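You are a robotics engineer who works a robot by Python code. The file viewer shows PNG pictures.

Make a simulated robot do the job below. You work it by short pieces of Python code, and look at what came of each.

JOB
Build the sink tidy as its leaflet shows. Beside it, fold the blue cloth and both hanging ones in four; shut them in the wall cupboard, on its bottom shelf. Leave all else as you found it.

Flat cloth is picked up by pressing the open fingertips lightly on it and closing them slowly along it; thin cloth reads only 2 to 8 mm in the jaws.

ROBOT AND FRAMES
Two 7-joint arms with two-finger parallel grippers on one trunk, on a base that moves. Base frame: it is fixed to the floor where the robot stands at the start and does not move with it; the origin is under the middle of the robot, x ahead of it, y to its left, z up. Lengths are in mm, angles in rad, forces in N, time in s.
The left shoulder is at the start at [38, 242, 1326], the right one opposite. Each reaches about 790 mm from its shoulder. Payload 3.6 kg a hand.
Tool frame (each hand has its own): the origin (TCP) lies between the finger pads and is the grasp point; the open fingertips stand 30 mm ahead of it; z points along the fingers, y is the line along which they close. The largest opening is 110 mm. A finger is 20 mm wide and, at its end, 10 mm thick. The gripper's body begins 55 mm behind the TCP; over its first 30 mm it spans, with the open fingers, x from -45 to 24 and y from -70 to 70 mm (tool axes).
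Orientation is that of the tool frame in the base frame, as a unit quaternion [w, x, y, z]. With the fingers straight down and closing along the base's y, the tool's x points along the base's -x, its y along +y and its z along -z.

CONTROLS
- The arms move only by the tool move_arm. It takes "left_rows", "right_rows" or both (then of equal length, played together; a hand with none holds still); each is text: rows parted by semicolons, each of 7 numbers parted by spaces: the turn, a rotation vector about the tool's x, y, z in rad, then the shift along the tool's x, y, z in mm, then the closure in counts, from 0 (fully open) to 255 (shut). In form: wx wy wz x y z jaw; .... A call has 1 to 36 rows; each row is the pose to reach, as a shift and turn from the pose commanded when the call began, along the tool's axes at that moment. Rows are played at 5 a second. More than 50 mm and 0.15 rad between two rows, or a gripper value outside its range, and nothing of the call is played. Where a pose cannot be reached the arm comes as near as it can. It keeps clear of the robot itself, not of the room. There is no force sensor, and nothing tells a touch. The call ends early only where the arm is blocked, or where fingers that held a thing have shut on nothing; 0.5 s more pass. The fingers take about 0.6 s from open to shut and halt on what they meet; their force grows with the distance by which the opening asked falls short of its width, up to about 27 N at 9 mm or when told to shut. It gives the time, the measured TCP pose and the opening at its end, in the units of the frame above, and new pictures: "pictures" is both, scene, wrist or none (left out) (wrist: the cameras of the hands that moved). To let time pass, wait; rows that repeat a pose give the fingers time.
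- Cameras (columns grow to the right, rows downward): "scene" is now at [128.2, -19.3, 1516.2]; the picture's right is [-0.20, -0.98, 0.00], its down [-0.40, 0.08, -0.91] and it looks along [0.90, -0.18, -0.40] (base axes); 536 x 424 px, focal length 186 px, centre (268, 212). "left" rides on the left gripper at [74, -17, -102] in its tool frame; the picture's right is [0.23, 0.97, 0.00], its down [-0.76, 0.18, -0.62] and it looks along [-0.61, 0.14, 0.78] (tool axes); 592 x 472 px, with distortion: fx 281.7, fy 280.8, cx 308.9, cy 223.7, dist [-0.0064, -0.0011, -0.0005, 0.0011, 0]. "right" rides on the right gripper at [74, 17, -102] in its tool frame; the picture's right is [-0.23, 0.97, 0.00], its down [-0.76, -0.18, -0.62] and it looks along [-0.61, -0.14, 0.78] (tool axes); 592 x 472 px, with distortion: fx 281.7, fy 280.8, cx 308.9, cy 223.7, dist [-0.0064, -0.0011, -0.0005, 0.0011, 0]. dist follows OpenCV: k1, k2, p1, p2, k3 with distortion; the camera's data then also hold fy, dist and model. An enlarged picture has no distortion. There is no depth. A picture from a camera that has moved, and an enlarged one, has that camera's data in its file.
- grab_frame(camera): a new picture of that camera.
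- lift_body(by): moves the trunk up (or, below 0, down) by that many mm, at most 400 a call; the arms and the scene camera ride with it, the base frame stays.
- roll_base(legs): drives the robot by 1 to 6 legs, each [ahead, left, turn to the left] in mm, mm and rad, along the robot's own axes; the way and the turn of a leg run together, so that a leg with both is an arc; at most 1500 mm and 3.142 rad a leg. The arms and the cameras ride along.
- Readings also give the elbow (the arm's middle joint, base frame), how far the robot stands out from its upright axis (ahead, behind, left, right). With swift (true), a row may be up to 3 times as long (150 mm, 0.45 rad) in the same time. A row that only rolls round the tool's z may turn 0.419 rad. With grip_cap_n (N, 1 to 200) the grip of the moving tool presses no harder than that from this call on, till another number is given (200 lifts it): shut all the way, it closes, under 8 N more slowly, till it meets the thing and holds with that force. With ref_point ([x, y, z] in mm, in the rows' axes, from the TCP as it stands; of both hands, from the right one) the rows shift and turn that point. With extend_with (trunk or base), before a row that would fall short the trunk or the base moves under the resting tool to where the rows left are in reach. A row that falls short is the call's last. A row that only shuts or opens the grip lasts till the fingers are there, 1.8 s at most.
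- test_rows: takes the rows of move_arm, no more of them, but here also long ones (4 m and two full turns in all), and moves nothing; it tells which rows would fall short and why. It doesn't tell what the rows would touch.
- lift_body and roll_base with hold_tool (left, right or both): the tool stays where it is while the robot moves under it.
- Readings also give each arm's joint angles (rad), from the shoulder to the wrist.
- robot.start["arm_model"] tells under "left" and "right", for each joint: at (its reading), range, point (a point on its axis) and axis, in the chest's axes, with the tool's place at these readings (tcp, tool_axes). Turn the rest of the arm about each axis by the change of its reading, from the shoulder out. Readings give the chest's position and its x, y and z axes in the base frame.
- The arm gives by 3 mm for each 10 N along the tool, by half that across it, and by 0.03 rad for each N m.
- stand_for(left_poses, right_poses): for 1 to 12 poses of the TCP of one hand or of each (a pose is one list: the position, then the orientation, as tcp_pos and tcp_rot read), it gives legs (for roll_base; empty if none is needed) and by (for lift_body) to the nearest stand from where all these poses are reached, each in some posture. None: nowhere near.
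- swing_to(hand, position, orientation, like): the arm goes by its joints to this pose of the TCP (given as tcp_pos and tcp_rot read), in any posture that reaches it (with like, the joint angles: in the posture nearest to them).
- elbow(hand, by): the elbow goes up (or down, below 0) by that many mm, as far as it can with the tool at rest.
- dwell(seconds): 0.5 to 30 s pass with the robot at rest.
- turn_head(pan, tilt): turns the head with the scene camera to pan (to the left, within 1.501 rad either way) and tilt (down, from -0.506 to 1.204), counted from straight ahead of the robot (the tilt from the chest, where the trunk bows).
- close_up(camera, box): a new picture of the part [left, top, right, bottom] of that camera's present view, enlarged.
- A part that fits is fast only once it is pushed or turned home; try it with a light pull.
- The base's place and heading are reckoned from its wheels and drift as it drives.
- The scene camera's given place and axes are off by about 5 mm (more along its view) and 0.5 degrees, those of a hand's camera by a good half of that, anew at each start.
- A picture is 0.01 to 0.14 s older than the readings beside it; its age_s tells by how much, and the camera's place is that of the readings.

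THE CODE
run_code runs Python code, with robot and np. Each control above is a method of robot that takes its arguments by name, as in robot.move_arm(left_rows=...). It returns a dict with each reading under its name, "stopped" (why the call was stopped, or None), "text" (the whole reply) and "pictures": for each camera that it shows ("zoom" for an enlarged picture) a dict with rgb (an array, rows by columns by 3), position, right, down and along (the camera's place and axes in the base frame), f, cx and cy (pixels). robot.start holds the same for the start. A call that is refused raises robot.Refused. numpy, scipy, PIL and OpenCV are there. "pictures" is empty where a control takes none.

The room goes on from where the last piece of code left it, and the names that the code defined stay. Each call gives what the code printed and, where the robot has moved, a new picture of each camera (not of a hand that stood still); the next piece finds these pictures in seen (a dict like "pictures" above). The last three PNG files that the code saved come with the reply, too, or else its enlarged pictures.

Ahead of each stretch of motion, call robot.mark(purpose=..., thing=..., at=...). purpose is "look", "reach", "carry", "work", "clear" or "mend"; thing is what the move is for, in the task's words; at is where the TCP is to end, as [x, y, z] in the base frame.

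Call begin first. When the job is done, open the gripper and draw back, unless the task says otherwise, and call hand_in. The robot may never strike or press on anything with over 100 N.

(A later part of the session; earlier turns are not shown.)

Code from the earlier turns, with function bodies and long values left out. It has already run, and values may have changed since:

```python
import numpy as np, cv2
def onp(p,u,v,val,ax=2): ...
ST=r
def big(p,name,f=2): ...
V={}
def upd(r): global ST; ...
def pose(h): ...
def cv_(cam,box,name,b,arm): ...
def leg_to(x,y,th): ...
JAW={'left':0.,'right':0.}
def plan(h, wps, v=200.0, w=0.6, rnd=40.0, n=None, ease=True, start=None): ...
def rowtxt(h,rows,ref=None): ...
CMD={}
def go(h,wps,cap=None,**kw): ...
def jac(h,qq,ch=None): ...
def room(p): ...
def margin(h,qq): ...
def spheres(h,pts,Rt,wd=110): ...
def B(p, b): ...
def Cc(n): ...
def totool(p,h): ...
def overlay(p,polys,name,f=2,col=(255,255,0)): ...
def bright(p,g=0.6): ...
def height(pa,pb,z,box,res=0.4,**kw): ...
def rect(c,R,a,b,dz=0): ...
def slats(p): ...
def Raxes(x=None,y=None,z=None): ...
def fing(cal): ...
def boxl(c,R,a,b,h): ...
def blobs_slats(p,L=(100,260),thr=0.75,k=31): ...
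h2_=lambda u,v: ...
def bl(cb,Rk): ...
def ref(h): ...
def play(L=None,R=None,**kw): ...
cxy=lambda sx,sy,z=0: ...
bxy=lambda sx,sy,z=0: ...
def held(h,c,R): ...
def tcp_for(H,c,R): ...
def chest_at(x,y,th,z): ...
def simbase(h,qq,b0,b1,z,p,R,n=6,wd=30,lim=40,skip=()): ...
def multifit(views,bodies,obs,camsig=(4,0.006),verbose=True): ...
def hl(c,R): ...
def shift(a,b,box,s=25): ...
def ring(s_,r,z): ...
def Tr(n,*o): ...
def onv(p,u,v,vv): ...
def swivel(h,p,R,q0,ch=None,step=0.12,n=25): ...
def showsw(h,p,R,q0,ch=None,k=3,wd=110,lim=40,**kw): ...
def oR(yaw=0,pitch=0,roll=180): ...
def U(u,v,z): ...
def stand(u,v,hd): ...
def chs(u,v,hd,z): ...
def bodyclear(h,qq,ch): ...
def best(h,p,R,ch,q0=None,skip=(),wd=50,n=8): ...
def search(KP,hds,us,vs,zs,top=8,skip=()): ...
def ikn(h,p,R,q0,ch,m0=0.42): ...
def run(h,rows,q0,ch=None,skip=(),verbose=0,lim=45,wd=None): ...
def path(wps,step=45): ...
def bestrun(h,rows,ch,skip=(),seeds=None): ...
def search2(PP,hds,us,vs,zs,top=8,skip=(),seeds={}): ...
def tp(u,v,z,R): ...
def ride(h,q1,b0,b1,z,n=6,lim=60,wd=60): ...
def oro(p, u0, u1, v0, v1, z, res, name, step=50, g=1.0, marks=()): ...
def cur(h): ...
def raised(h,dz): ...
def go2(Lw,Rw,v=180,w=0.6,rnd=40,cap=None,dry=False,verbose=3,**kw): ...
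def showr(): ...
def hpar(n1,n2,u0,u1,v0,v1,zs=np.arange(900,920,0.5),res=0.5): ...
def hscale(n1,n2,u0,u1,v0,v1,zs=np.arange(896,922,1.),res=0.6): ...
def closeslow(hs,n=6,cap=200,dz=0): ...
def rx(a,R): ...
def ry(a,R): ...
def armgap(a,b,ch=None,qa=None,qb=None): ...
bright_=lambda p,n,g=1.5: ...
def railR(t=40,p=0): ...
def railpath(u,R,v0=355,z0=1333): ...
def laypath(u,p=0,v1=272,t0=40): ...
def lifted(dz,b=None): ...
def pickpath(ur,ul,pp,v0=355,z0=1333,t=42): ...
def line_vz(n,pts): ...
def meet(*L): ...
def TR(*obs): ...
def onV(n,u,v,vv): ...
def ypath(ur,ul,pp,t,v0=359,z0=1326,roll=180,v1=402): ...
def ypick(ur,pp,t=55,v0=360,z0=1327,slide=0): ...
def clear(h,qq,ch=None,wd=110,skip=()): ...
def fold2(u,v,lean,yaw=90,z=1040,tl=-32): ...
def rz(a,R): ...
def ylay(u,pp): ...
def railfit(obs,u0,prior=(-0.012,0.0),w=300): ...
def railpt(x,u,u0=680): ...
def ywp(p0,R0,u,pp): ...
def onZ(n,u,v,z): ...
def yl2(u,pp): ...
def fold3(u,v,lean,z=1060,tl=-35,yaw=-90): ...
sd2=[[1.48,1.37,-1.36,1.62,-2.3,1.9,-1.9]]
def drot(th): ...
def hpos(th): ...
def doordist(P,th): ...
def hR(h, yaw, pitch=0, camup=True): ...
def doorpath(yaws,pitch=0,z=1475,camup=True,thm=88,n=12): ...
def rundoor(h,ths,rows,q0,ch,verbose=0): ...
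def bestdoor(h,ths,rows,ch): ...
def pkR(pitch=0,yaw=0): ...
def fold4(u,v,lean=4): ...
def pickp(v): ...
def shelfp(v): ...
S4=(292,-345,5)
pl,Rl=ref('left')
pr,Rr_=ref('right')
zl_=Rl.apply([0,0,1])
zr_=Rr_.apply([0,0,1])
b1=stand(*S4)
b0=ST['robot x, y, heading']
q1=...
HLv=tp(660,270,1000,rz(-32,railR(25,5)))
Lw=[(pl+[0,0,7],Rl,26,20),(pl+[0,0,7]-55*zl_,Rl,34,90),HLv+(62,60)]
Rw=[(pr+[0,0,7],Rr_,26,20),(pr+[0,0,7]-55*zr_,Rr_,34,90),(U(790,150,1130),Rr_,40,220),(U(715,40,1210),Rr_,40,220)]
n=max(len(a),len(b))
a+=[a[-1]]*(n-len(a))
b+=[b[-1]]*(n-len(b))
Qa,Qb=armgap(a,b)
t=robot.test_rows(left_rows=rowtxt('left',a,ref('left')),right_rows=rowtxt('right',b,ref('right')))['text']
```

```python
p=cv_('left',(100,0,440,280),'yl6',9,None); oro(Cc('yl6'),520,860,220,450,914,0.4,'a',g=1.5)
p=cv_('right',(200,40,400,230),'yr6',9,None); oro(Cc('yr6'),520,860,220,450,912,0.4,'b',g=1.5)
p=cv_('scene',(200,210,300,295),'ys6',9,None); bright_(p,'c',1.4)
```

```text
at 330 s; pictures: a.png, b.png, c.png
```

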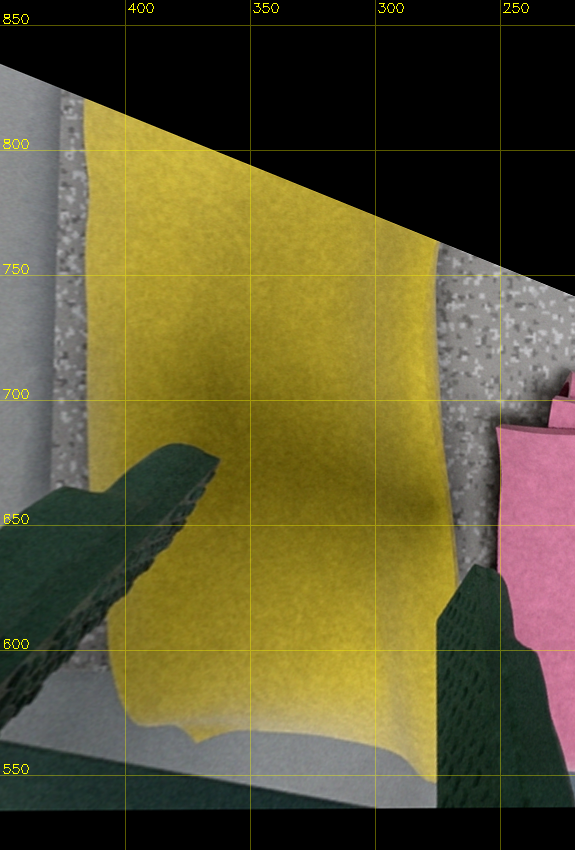

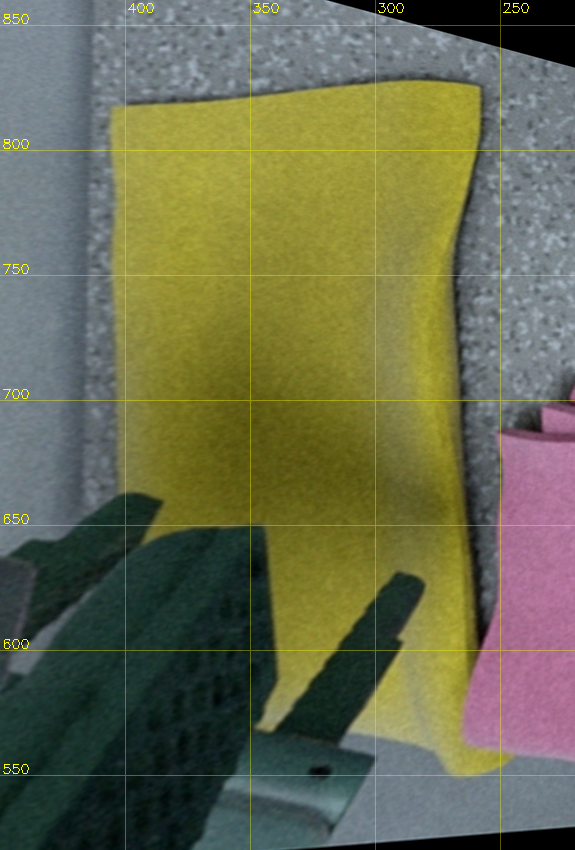

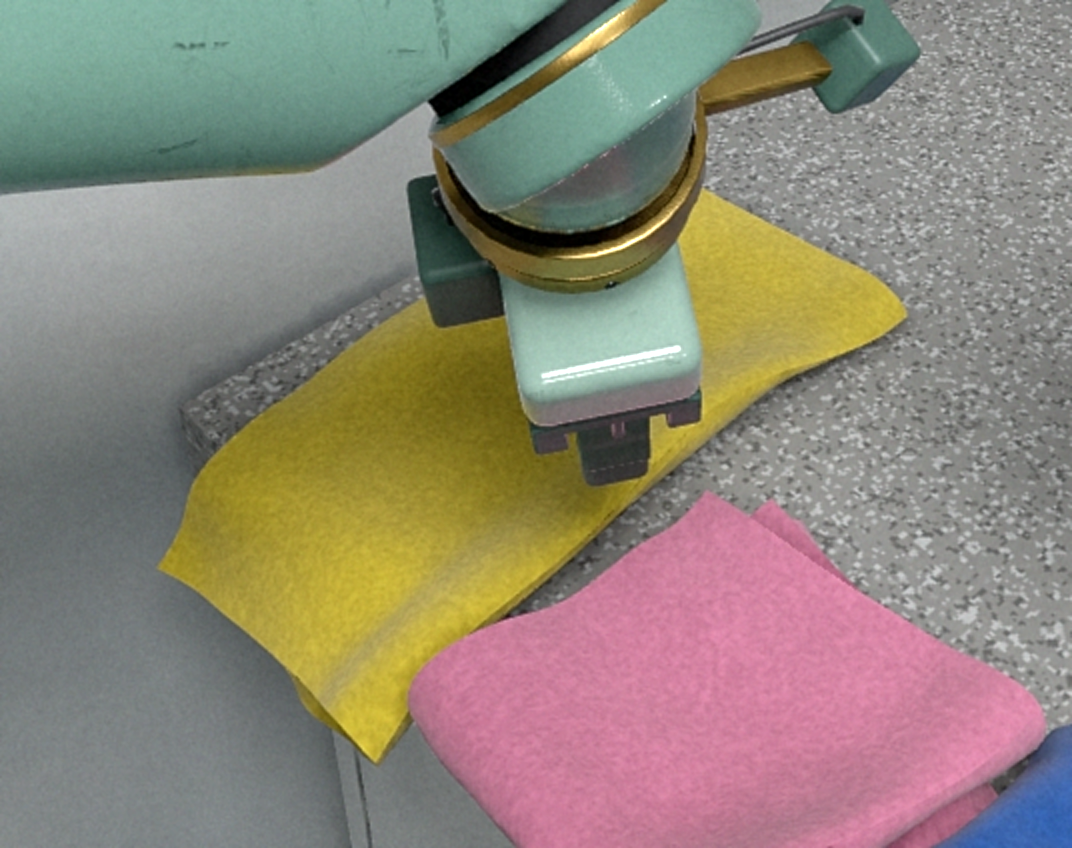

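```python
b1=stand(*S4);b0=ST['robot x, y, heading']
# right arm rides along, 50 mm lower
o,ch=lifted(-50);ride('right',o['right'][0],b0,b1,1210,n=8,lim=70)
q1=np.array(ST['left_joint angles']);PL_=pose('left')
for t in np.linspace(0,1,7):
    ch=chest_at(*(np.array(b0)*(1-t)+np.array(b1)*t),1210);q1,e=ikn('left',*PL_,q1,ch);print('%.2f'%t,np.round(q1,2).tolist(),round(e,4),room(jac('left',q1,ch)[0][3]).round(),{k:v for k,v in clear('left',q1,ch,62).items() if v[0]<80})
print(leg_to(*b1))
```

```text
r 0.00 [ 714.   40. 1159.] el [ 817. -290. 1250.] {}
r 0.12 [ 736.  -26. 1159.] el [ 806. -365. 1250.] {}
r 0.25 [ 753.  -94. 1159.] el [ 789. -438. 1250.] {}
r 0.38 [ 766. -163. 1159.] el [ 767. -509. 1250.] {'roll': (54, 'finger')}
r 0.50 [ 774. -233. 1159.] el [ 739. -577. 1250.] {'roll': (63, 'finger')}
r 0.62 [ 777. -303. 1159.] el [ 708. -642. 1250.] {}
r 0.75 [ 774. -373. 1159.] el [ 672. -703. 1250.] {}
r 0.88 [ 767. -442. 1159.] el [ 632. -761. 1250.] {}
r 1.00 [ 755. -510. 1159.] el [ 589. -814. 1250.] {}
0.00 [1.89, 0.11, -1.84, 1.41, -2.21, 1.43, -0.49] 0.0007 [ 321.  273. 1254.] {'rail': (41, 'upper')}
0.17 [1.91, 0.35, -1.88, 1.55, -2.23, 1.43, -0.46] 0.0 [ 325.  281. 1259.] {'wall': (79, 'upper'), 'rail': (31, 'upper')}
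0.33 [1.95, 0.6, -1.93, 1.68, -2.26, 1.43, -0.44] 0.0 [ 326.  284. 1261.] {'wall': (76, 'upper'), 'rail': (28, 'upper')}
0.50 [2.0, 0.85, -1.98, 1.79, -2.29, 1.43, -0.46] 0.0 [ 324.  280. 1259.] {'rail': (32, 'upper')}
0.67 [2.07, 1.12, -2.05, 1.87, -2.32, 1.45, -0.53] 0.0 [ 319.  268. 1250.] {'rail': (47, 'upper')}
0.83 [2.16, 1.41, -2.1, 1.92, -2.39, 1.51, -0.67] 0.0 [ 311.  247. 1227.] {'rail': (78, 'upper')}
1.00 [2.16, 1.71, -1.99, 1.93, -2.47, 1.61, -0.87] 0.0006 [ 307.  213. 1190.] {}
[-63.61660644282143, -158.79001063009238, -0.8054906585039887]
at 330 s; pictures: none, as the robot has not moved
```

```python
robot.mark(purpose='reach',thing='yellow cloth',at=[float(x) for x in pose('left')[0]])
r=upd(robot.lift_body(by=-50,hold_tool='left'));CMD.clear();showr()
r=upd(robot.roll_base(legs=[leg_to(*b1)],hold_tool='left'));CMD.clear();showr()
print(r['text'][:300]);print(ST['robot x, y, heading'],b1,ST['chest position'])
bnow=tuple(ST['robot x, y, heading'])
```

```text
left [ 651.9  260.4 1028.2] d [0. 0. 0.] w 60.7 el [ 317.  262. 1249.] [1.85, 0.1, -1.82, 1.35, -2.21, 1.44, -0.55]
right [ 713.8   40.4 1161.3] d [0. 0. 0.] w 40.0 el [ 813. -281. 1219.] [1.69, 0.96, -1.13, 2.26, -2.46, 2.0, 1.54]
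left [ 647.9  262.5 1027.7] d [0. 0. 0.] w 60.7 el [ 301.  208. 1194.] [2.09, 1.68, -1.96, 1.88, -2.44, 1.58, -0.88]
right [ 760.4 -510.1 1160.9] d [0. 0. 0.] w 40.0 el [ 601. -805. 1218.] [1.7, 0.96, -1.13, 2.26, -2.46, 2.0, 1.54]
clock: 338.8
left_tcp_pos: [669.0, 202.7, 1027.7]
left_tcp_rot: [-0.192, 0.923, -0.315, 0.11]
left_gripper_width: 60.7
left_joint angles: [2.094, 1.677, -1.955, 1.881, -2.442, 1.585, -0.878]
left_elbow: [319.0, 179.8, 1193.8]
right_tcp_pos: [711.0, -576.9, 1160.9]
right_tcp_rot: [-0.18, 0.853, -0.44
[254.0, -375.3, -0.002] (np.float64(259.53000422762915), np.float64(-370.04483094026153), np.float64(-0.003490658503988678)) [303.3, -375.2, 1209.0]
at 339 s; pictures: scene, right, left
```

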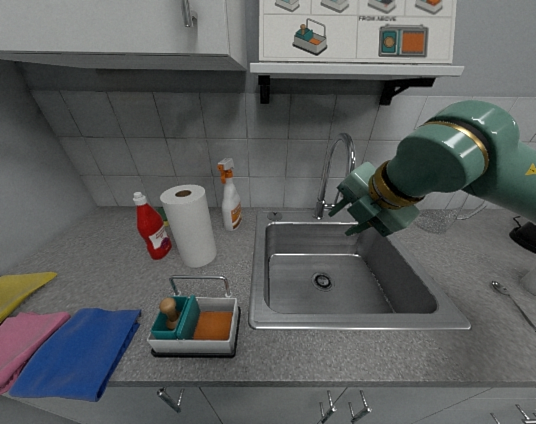

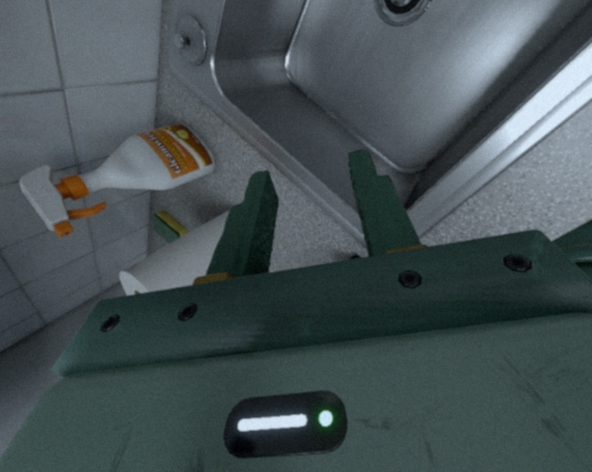

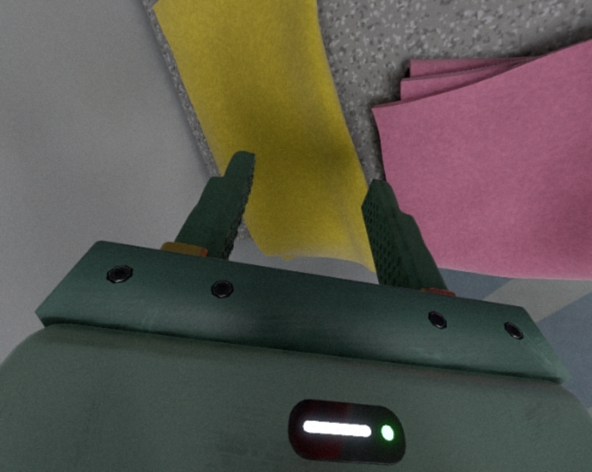

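```python
p=cv_('left',(100,0,440,280),'yl7',10,None); oro(Cc('yl7'),520,860,220,450,914,0.4,'a',g=1.5)
RY4=rz(2,rx(4,oR(-90,0)))
Lw=[tp(683,343,975,RY4)+(62,)]
a=plan('left',Lw,start=(*ref('left'),JAW['left']),v=120,w=0.65)
print(len(a),run('left',a,ST['left_joint angles'],verbose=2)[0])
print(robot.test_rows(left_rows=rowtxt('left',a,ref('left')))['text'])
```

```text
l 0 [ 649.  265. 1027.] el [ 304.  208. 1195.] [2.09, 1.67, -1.96, 1.86, -2.42, 1.58, -0.91] {}
l 2 [ 655.  279. 1023.] el [ 318.  209. 1201.] [2.08, 1.62, -1.96, 1.73, -2.3, 1.56, -1.19] {}
l 4 [ 663.  297. 1018.] el [ 342.  210. 1210.] [2.07, 1.54, -1.97, 1.54, -2.18, 1.58, -1.54] {}
l 6 [ 671.  315. 1012.] el [ 372.  207. 1219.] [2.04, 1.43, -2.0, 1.34, -2.08, 1.61, -1.89] {}
l 8 [ 679.  333. 1007.] el [ 409.  200. 1226.] [2.0, 1.31, -2.04, 1.11, -1.99, 1.66, -2.25] {'wall': (43, 'body')}
l 10 [ 683.  341. 1005.] el [ 429.  194. 1228.] [1.98, 1.24, -2.06, 0.99, -1.95, 1.69, -2.42] {'wall': (39, 'body')}
11 (39, 'wall:body', 10)
every row is in reach
at 339 s; pictures: scene, a.png
```

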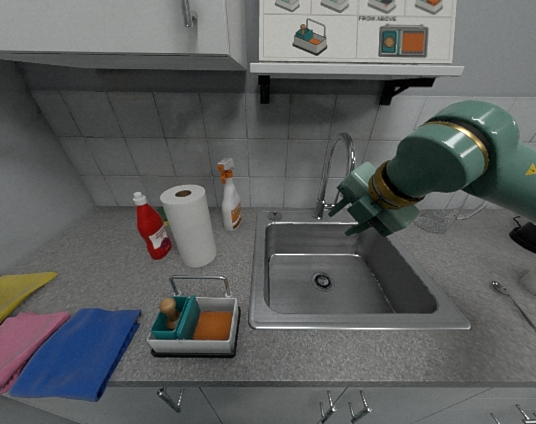

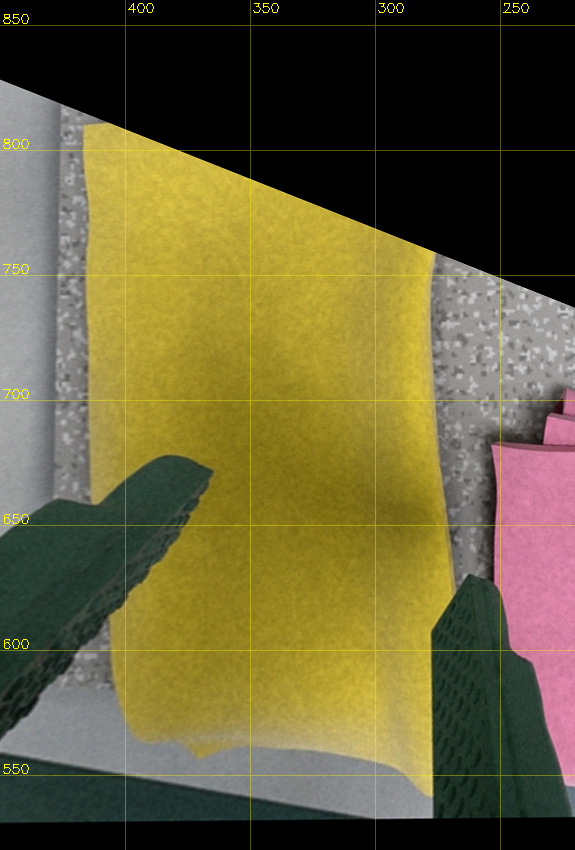

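```python
Lw=[tp(677,343,975,RY4)+(62,)]
robot.mark(purpose='reach',thing='yellow cloth',at=[float(x) for x in Lw[0][0]])
r=go('left',Lw,v=120,w=0.65);showr()
p=cv_('left',(0,0,592,300),'yl8',10,None)
V['yl8f']=(robot.grab_frame(camera='left')['pictures']['left'],'left',10,None)
oro(Cc('yl8f'),510,860,220,450,914,0.4,'a',g=1.5)
```

```text
left [ 677.1  342.  1005. ] d [0.1 1.1 0.1] w 60.7 el [ 421.  197. 1224.] [1.95, 1.27, -1.99, 1.01, -2.0, 1.72, -2.43]
right [ 760.1 -509.6 1161.1] d [0. 0. 0.] w 40.0 el [ 601. -805. 1218.] [1.7, 0.96, -1.13, 2.26, -2.46, 2.0, 1.54]
at 341 s; pictures: scene, left, a.png
```

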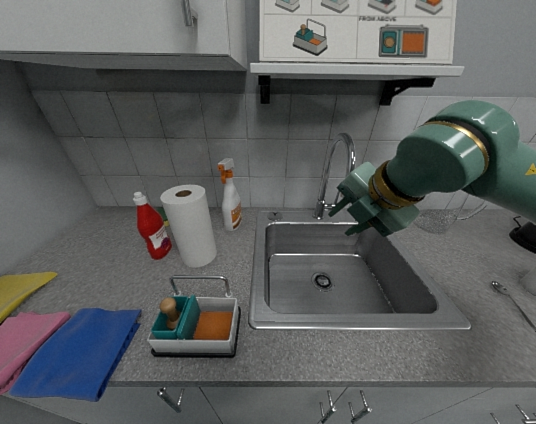

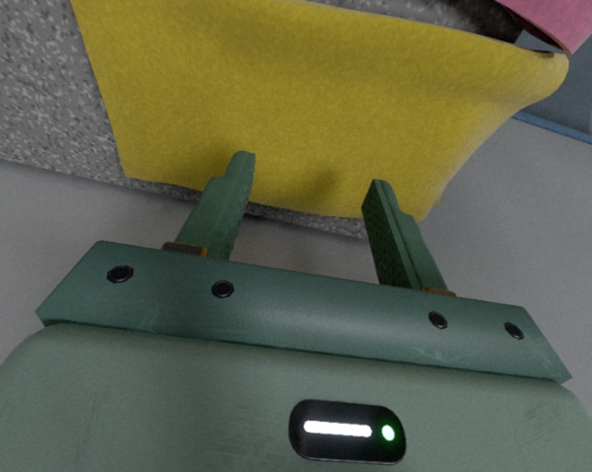

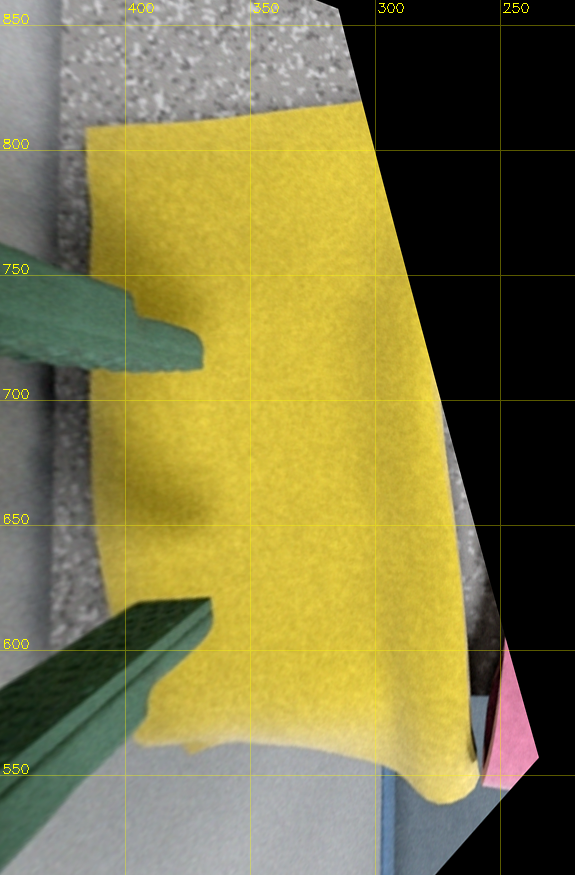

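```python
RY4=rz(3.5,rx(3,oR(-90,0)))
Lw=[tp(675,342,925,RY4)+(62,90),tp(675,342,912,RY4)+(62,25)]
robot.mark(purpose='reach',thing='yellow cloth',at=[float(x) for x in Lw[-1][0]])
r=go('left',Lw,rnd=6);showr()
```

```text
off left [-0.6  0.9  5.3] 0.008
left [674.4 341.2 947.3] d [-0.6  0.9  5.3] w 60.5 el [ 427.  195. 1204.] [1.76, 1.25, -1.95, 0.98, -1.87, 1.53, -2.35]
right [ 759.6 -510.6 1161.3] d [0. 0. 0.] w 40.0 el [ 601. -805. 1218.] [1.7, 0.96, -1.13, 2.26, -2.46, 2.0, 1.54]
at 343 s; pictures: scene, left
```

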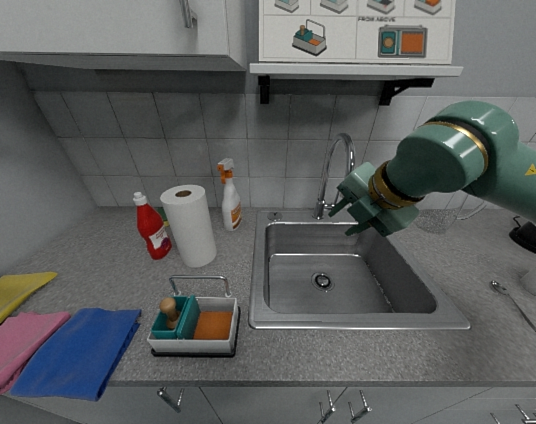

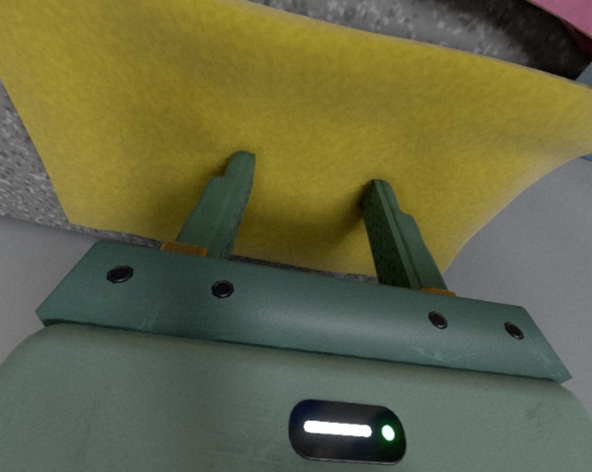

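```python
p_,R_=ref('left')
rows=[(p_+[0,0,1.5*min(1,i/2)],R_,JAW['left']+(255-JAW['left'])*i/6) for i in range(1,7)]
robot.mark(purpose='work',thing='yellow cloth',at=[float(x) for x in rows[-1][0]])
r=play(L=rows,grip_cap_n=200);showr()
```

```text
off left [ 0.2 -0.1  4.6] 0.002
left [675.3 340.3 948.1] d [ 0.2 -0.1  4.6] w 11.4 el [ 430.  194. 1208.] [1.82, 1.24, -2.04, 0.97, -1.83, 1.52, -2.35]
right [ 759.6 -511.  1161. ] d [0. 0. 0.] w 40.0 el [ 601. -805. 1218.] [1.7, 0.96, -1.13, 2.26, -2.45, 2.0, 1.54]
at 346 s; pictures: scene, left
```

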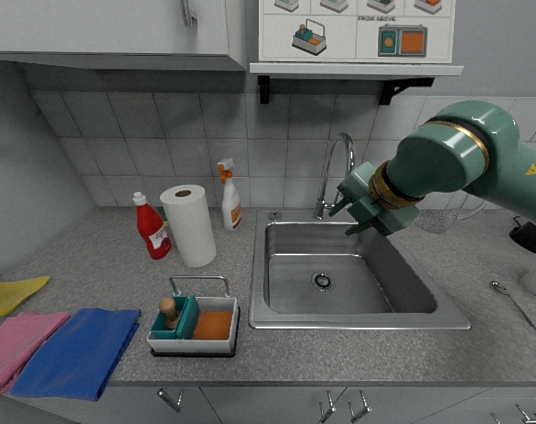

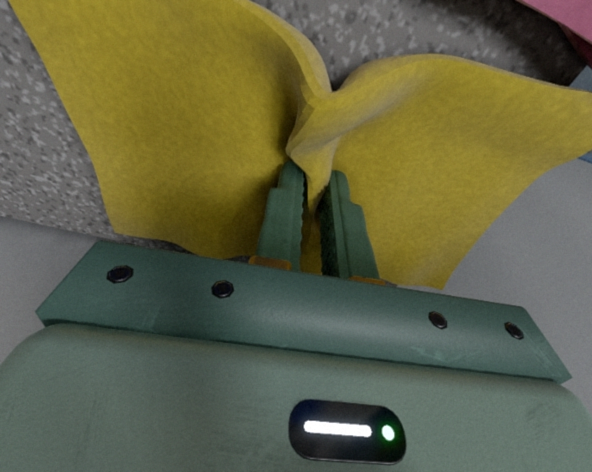

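```python
RYa=rz(2,ry(-25,rx(6,oR(-90,0))))
Lw=[tp(677,342,960,RY4)+(0,80),tp(712,341,1052,RYa)+(0,90)]
a=plan('left',Lw,start=(*ref('left'),255),rnd=25)
print(run('left',a,ST['left_joint angles'],verbose=3)[0])
t=robot.test_rows(left_rows=rowtxt('left',a,ref('left')))['text'];print(t)
if 'short' not in t:
    robot.mark(purpose='work',thing='yellow cloth',at=[float(x) for x in Lw[-1][0]])
    upd(robot.turn_head(pan=0.62,tilt=0.25))
    r=play(L=a);showr()
```

```text
l 0 [675. 340. 947.] el [ 432.  192. 1208.] [1.81, 1.24, -2.04, 0.96, -1.82, 1.52, -2.35] {'wall': (37, 'body')}
l 3 [678. 340. 986.] el [ 428.  193. 1221.] [1.92, 1.25, -2.05, 0.98, -1.9, 1.64, -2.39] {'wall': (37, 'body')}
l 6 [ 688.  339. 1033.] el [ 385.  203. 1225.] [2.06, 1.38, -1.98, 1.17, -1.97, 1.57, -2.29] {'wall': (41, 'body')}
l 9 [ 699.  338. 1075.] el [ 355.  207. 1221.] [2.13, 1.48, -1.91, 1.3, -1.98, 1.46, -2.22] {'rail': (30, 'fore')}
l 10 [ 700.  337. 1079.] el [ 353.  208. 1220.] [2.14, 1.49, -1.91, 1.31, -1.98, 1.46, -2.21] {'rail': (28, 'fore')}
(28, 'rail:fore', 10)
every row is in reach
left [ 699.5  337.8 1078.7] d [-0.   0.4 -0.3] w 9.7 el [ 353.  209. 1219.] [2.1, 1.5, -1.86, 1.32, -2.0, 1.47, -2.21]
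right [ 760.1 -509.6 1161.3] d [0. 0. 0.] w 40.0 el [ 601. -805. 1218.] [1.7, 0.96, -1.13, 2.26, -2.45, 2.0, 1.54]
at 351 s; pictures: scene, left
```

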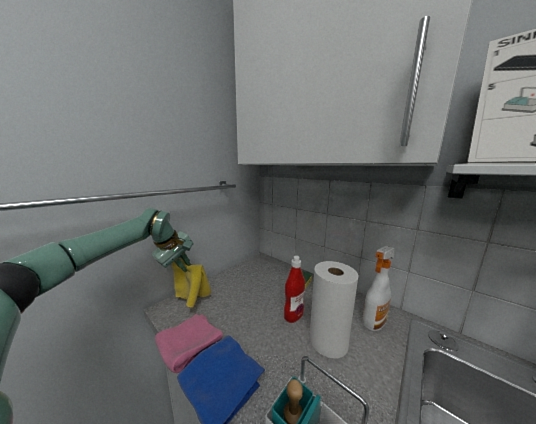

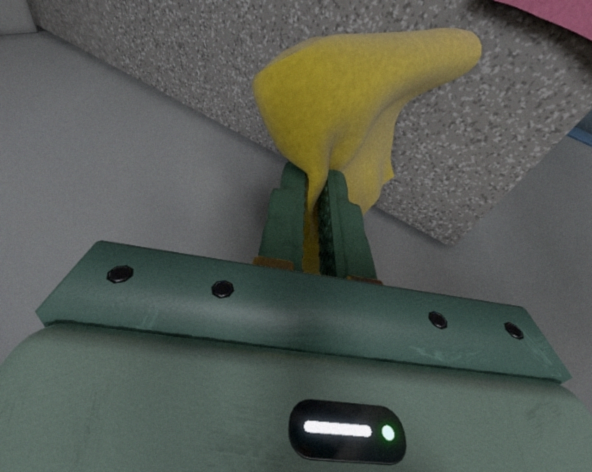

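```python
p=cv_('scene',(145,235,235,325),'ys9',10,None); bright_(p,'a',1.5)
p=cv_('left',(230,0,510,240),'yl9',10,None); bright_(p,'b',1.5)
```

```text
at 352 s; pictures: a.png, b.png
```

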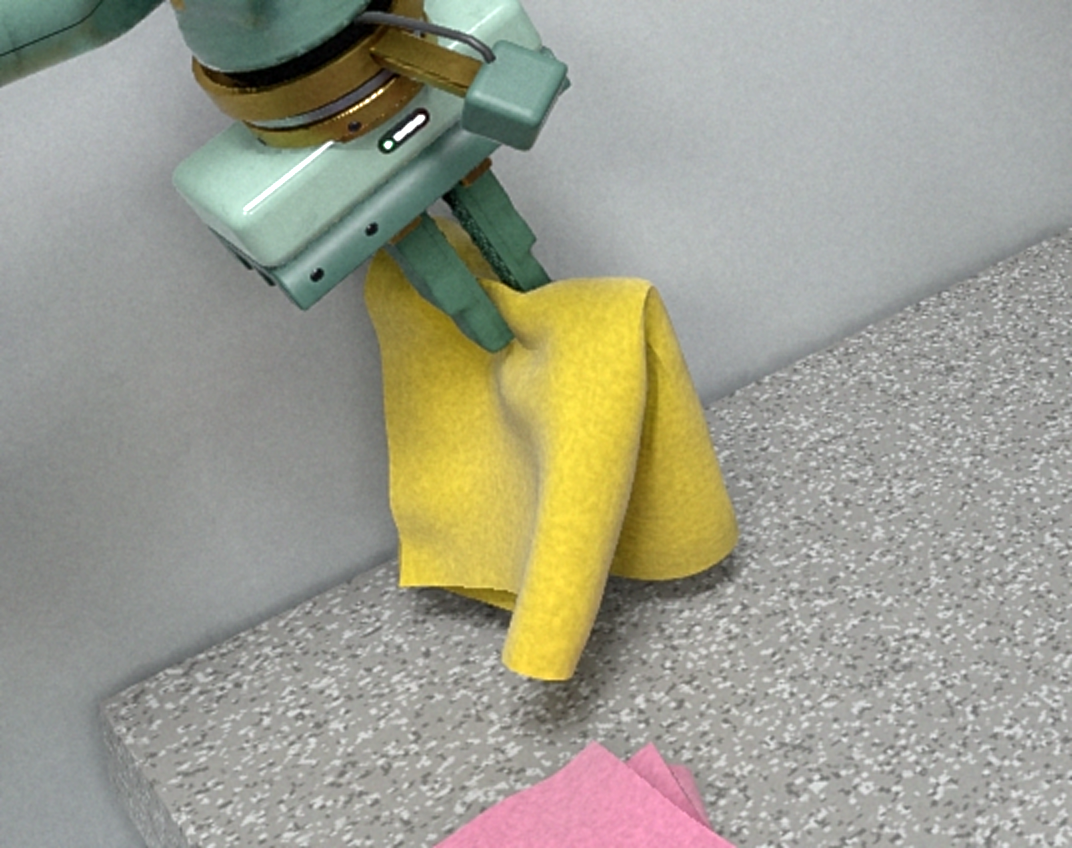

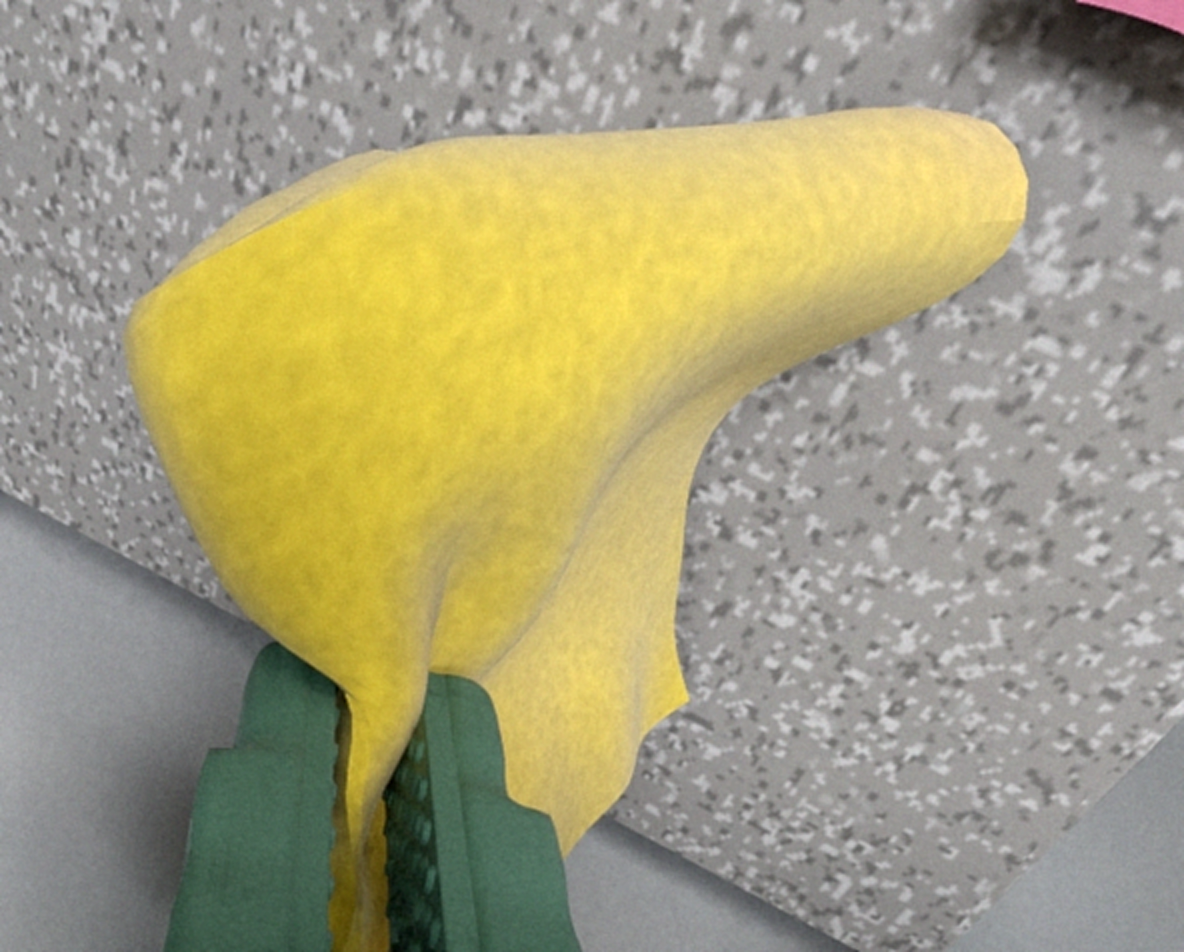

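```python
print('tube end',TR(('ys9',538,675),('yl9',1020,175)))
print('kink',TR(('ys9',652,285),('yl9',135,315)))
print('near free corner',TR(('ys9',401,585),('yl9',688,700)))
def onZ(n,u,v,z): return room(onp(Cc(n),*h2_(u,v),z)).round(1)
print('tube shadow',onZ('ys9',555,705,909),'far half',onZ('ys9',735,540,925),onZ('ys9',735,540,940),onZ('ys9',660,578,925))
print('tip scene', onV('ys9',500,350,335), room(pose('left')[0]+30*pose('left')[1].apply([0,0,1])))
```

```text
tube end (array([672.5, 266.6, 954. ]), array([4., 4.]))
kink (array([ 748.5,  298.7, 1062. ]), array([1.4, 1.4]))
near free corner (array([673. , 375.9, 935.2]), array([2.4, 2.4]))
tube shadow [695.7 297.4 909. ] far half [783.5 309.8 925. ] [772.9 291.9 940. ] [750.1 312.3 925. ]
tip scene [ 705.9  335.  1040.3] [ 711.9  341.3 1051.6]
at 352 s; pictures: none, as the robot has not moved
```

```python
def RYt(t,yaw=0,lean=3): return rz(yaw,ry(t,rx(lean,oR(-90,0))))
Lw=[tp(792,340,1046,RYt(-40))+(0,110),tp(778,340,1022,RYt(-40))+(0,70),tp(700,340,1008,RYt(-40))+(0,80),tp(655,340,982,RYt(-40))+(0,70)]
a=plan('left',Lw,start=(*ref('left'),255),rnd=15)
print(run('left',a,ST['left_joint angles'],verbose=3)[0])
t=robot.test_rows(left_rows=rowtxt('left',a,ref('left')))['text'];print(t)
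if 'short' not in t:
    robot.mark(purpose='work',thing='yellow cloth',at=[float(x) for x in Lw[-1][0]])
    r=play(L=a);showr()
    p=cv_('scene',(130,245,230,345),'ys10',10,None); bright_(p,'a',1.5)
```

```text
l 0 [ 704.  337. 1078.] el [ 355.  209. 1219.] [2.09, 1.49, -1.86, 1.31, -1.97, 1.43, -2.2] {'rail': (29, 'fore')}
l 3 [ 760.  338. 1071.] el [ 381.  206. 1220.] [1.98, 1.41, -1.86, 1.18, -1.65, 1.1, -2.22] {'wall': (43, 'body')}
l 6 [ 754.  338. 1045.] el [ 369.  208. 1211.] [1.9, 1.45, -1.87, 1.22, -1.55, 0.96, -2.23] {'wall': (41, 'fore')}
l 9 [ 710.  338. 1036.] el [ 325.  210. 1203.] [1.92, 1.59, -1.86, 1.37, -1.6, 0.96, -2.22] {'wall': (41, 'fore')}
l 12 [ 669.  338. 1024.] el [ 286.  207. 1194.] [1.92, 1.72, -1.86, 1.47, -1.63, 0.95, -2.24] {'wall': (41, 'fore')}
l 15 [ 638.  338. 1007.] el [ 259.  201. 1188.] [1.91, 1.81, -1.89, 1.54, -1.61, 0.92, -2.27] {'wall': (42, 'fore')}
l 16 [ 636.  338. 1005.] el [ 257.  201. 1187.] [1.9, 1.82, -1.89, 1.54, -1.6, 0.91, -2.27] {'wall': (41, 'fore')}
(29, 'rail:fore', 0)
every row is in reach
left [ 635.2  338.8 1004.2] d [-0.5  0.4 -0.7] w 9.5 el [ 256.  200. 1186.] [1.93, 1.82, -1.91, 1.54, -1.61, 0.92, -2.28]
right [ 760.1 -509.6 1161.2] d [0. 0. 0.] w 40.0 el [ 601. -805. 1219.] [1.69, 0.96, -1.13, 2.26, -2.46, 2.0, 1.54]
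at 356 s; pictures: scene, left, a.png
```

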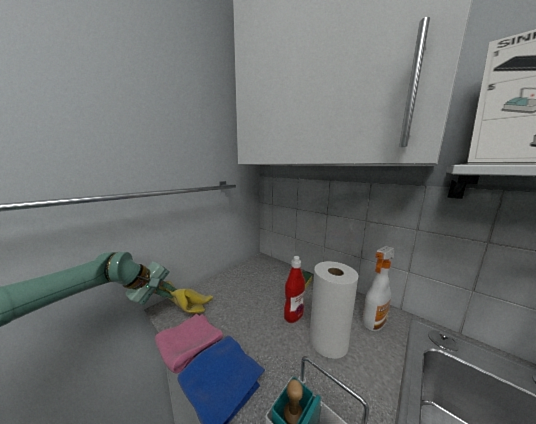

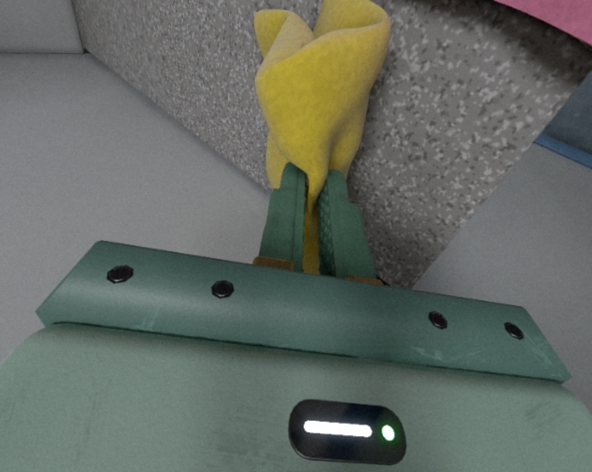

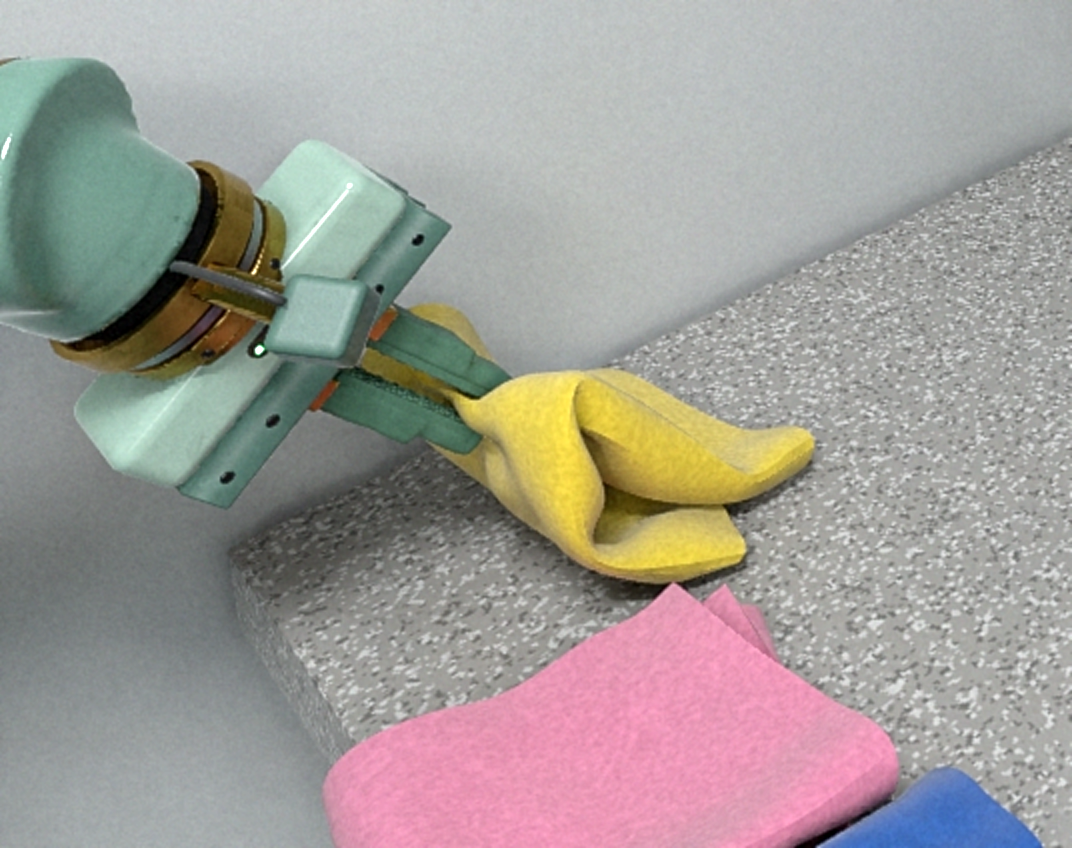

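```python
p=cv_('left',(190,0,450,210),'yl10',10,None); bright_(p,'b',1.5)
p=cv_('scene',(160,275,220,322),'ys11',10,None); bright_(p,'a',1.5)
```

```text
at 356 s; pictures: b.png, a.png
```

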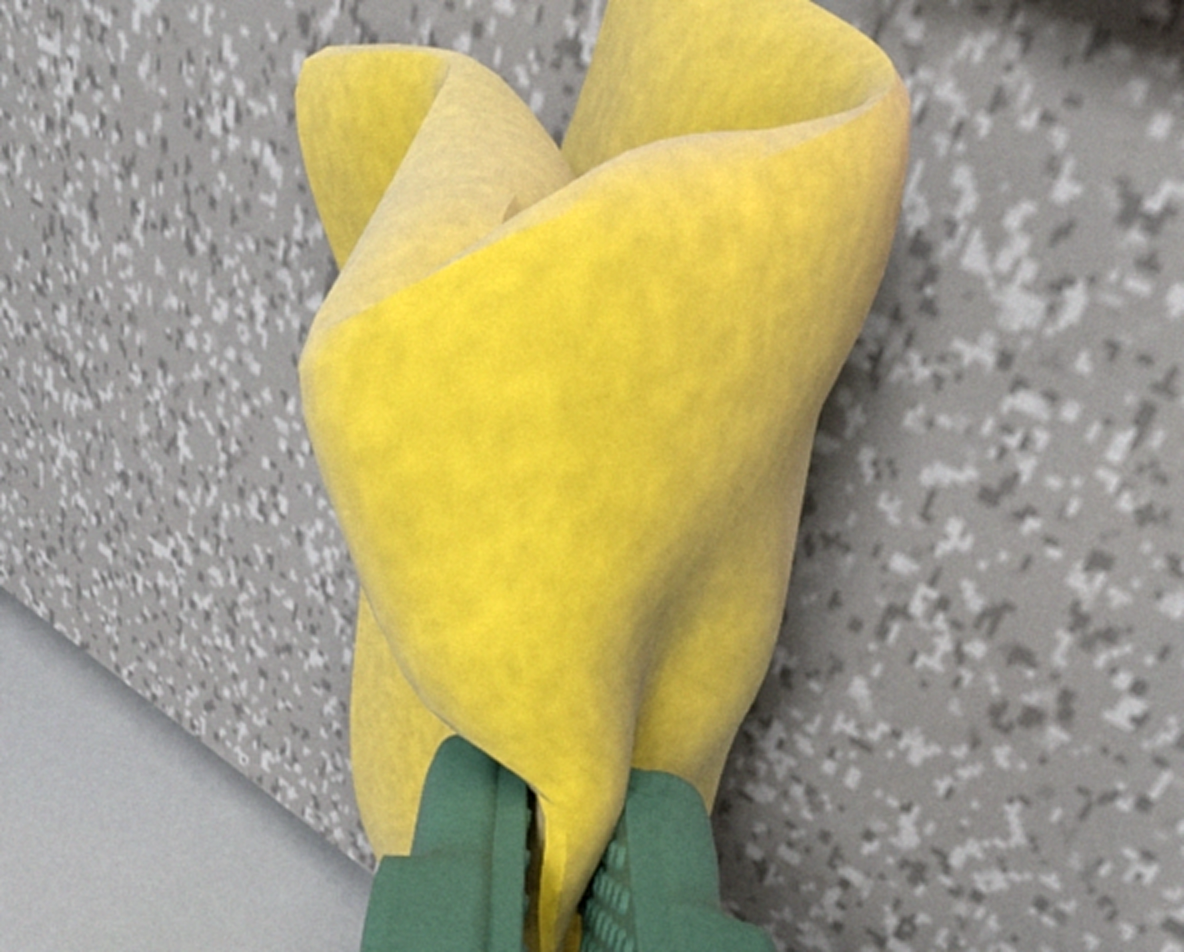

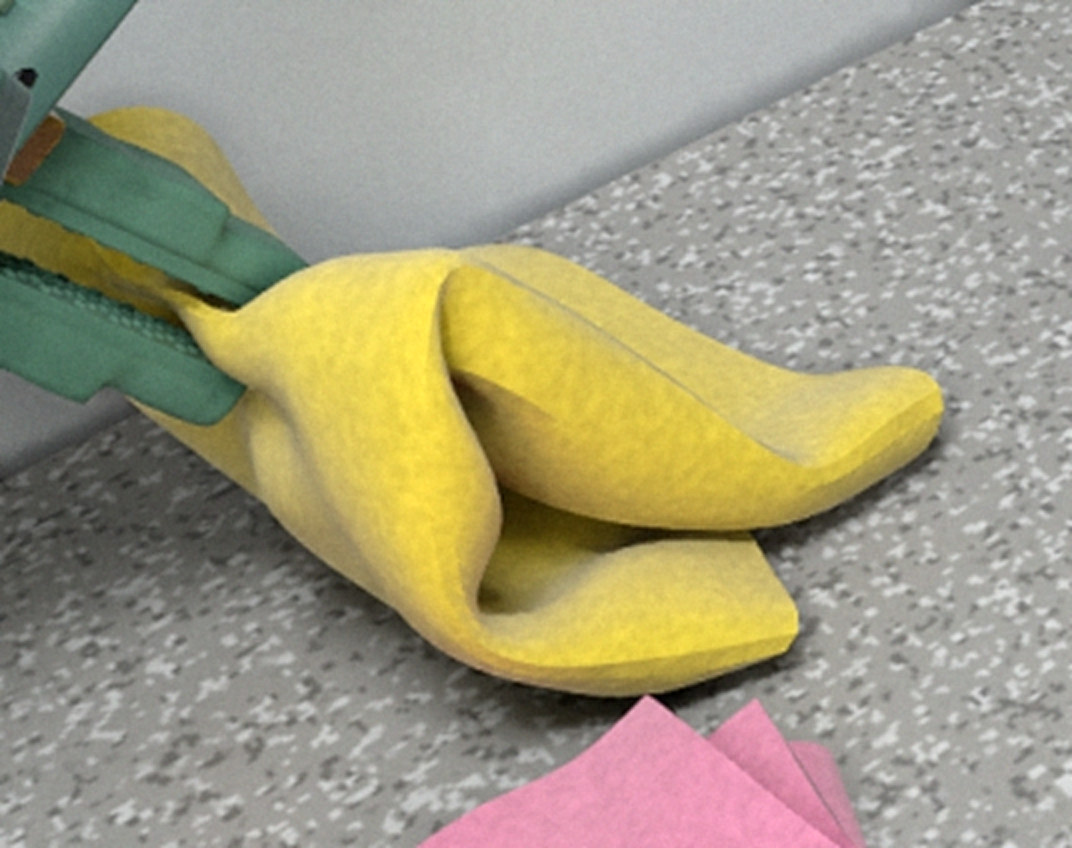

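```python
print('kink',TR(('ys11',455,262),('yl10',305,350)))
print('top end',TR(('ys11',935,390),('yl10',312,58)))
print('bottom bend',TR(('ys11',480,635),('yl10',900,95)))
print('bottom end',onZ('ys11',795,635,915),'top end',onZ('ys11',935,400,920))
print('pink corner',onZ('ys11',648,697,922))
print('wall side',onV('ys11',130,110,395),onV('ys11',130,110,380))
```

```text
kink (array([ 679.1,  294.1, 1004.3]), array([0., 0.]))
top end (array([772.7, 286.3, 923. ]), array([1.1, 1.1]))
bottom bend (array([662.2, 265.7, 946.1]), array([2.1, 2.1]))
bottom end [720.4 255.8 915. ] top end [774.2 288.3 920. ]
pink corner [689.5 255.4 922. ]
wall side [ 660.7  395.  1001.6] [ 655.7  380.  1010.9]
at 356 s; pictures: none, as the robot has not moved
```

```python
Lw=[tp(622,339,958,RYt(-40))+(0,65),tp(595,338,938,RYt(-40,lean=1))+(0,60),tp(573,338,928,RYt(-40,lean=0))+(0,50)]
a=plan('left',Lw,start=(*ref('left'),255),rnd=12)
print(run('left',a,ST['left_joint angles'])[0])
t=robot.test_rows(left_rows=rowtxt('left',a,ref('left')))['text'];print(t)
if 'short' not in t:
    robot.mark(purpose='work',thing='yellow cloth',at=[float(x) for x in Lw[-1][0]])
    r=play(L=a);showr()
    p=cv_('scene',(125,270,215,342),'ys12',10,None); bright_(p,'a',1.5)
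    V['yl12']=(robot.grab_frame(camera='left')['pictures']['left'],'left',10,None)
    oro(Cc('yl12'),520,760,220,450,920,0.3,'b',g=1.5)
```

```text
(32, 'wall:fore', 9)
every row is in reach
left [553.3 338.  950.9] d [-0.4  0.1 -0.1] w 9.5 el [ 200.  178. 1167.] [1.95, 2.02, -2.04, 1.58, -1.45, 0.87, -2.55]
right [ 759.9 -509.8 1161.2] d [0. 0. 0.] w 40.0 el [ 601. -805. 1219.] [1.69, 0.96, -1.13, 2.26, -2.46, 2.0, 1.54]
at 358 s; pictures: scene, left, a.png, b.png
```

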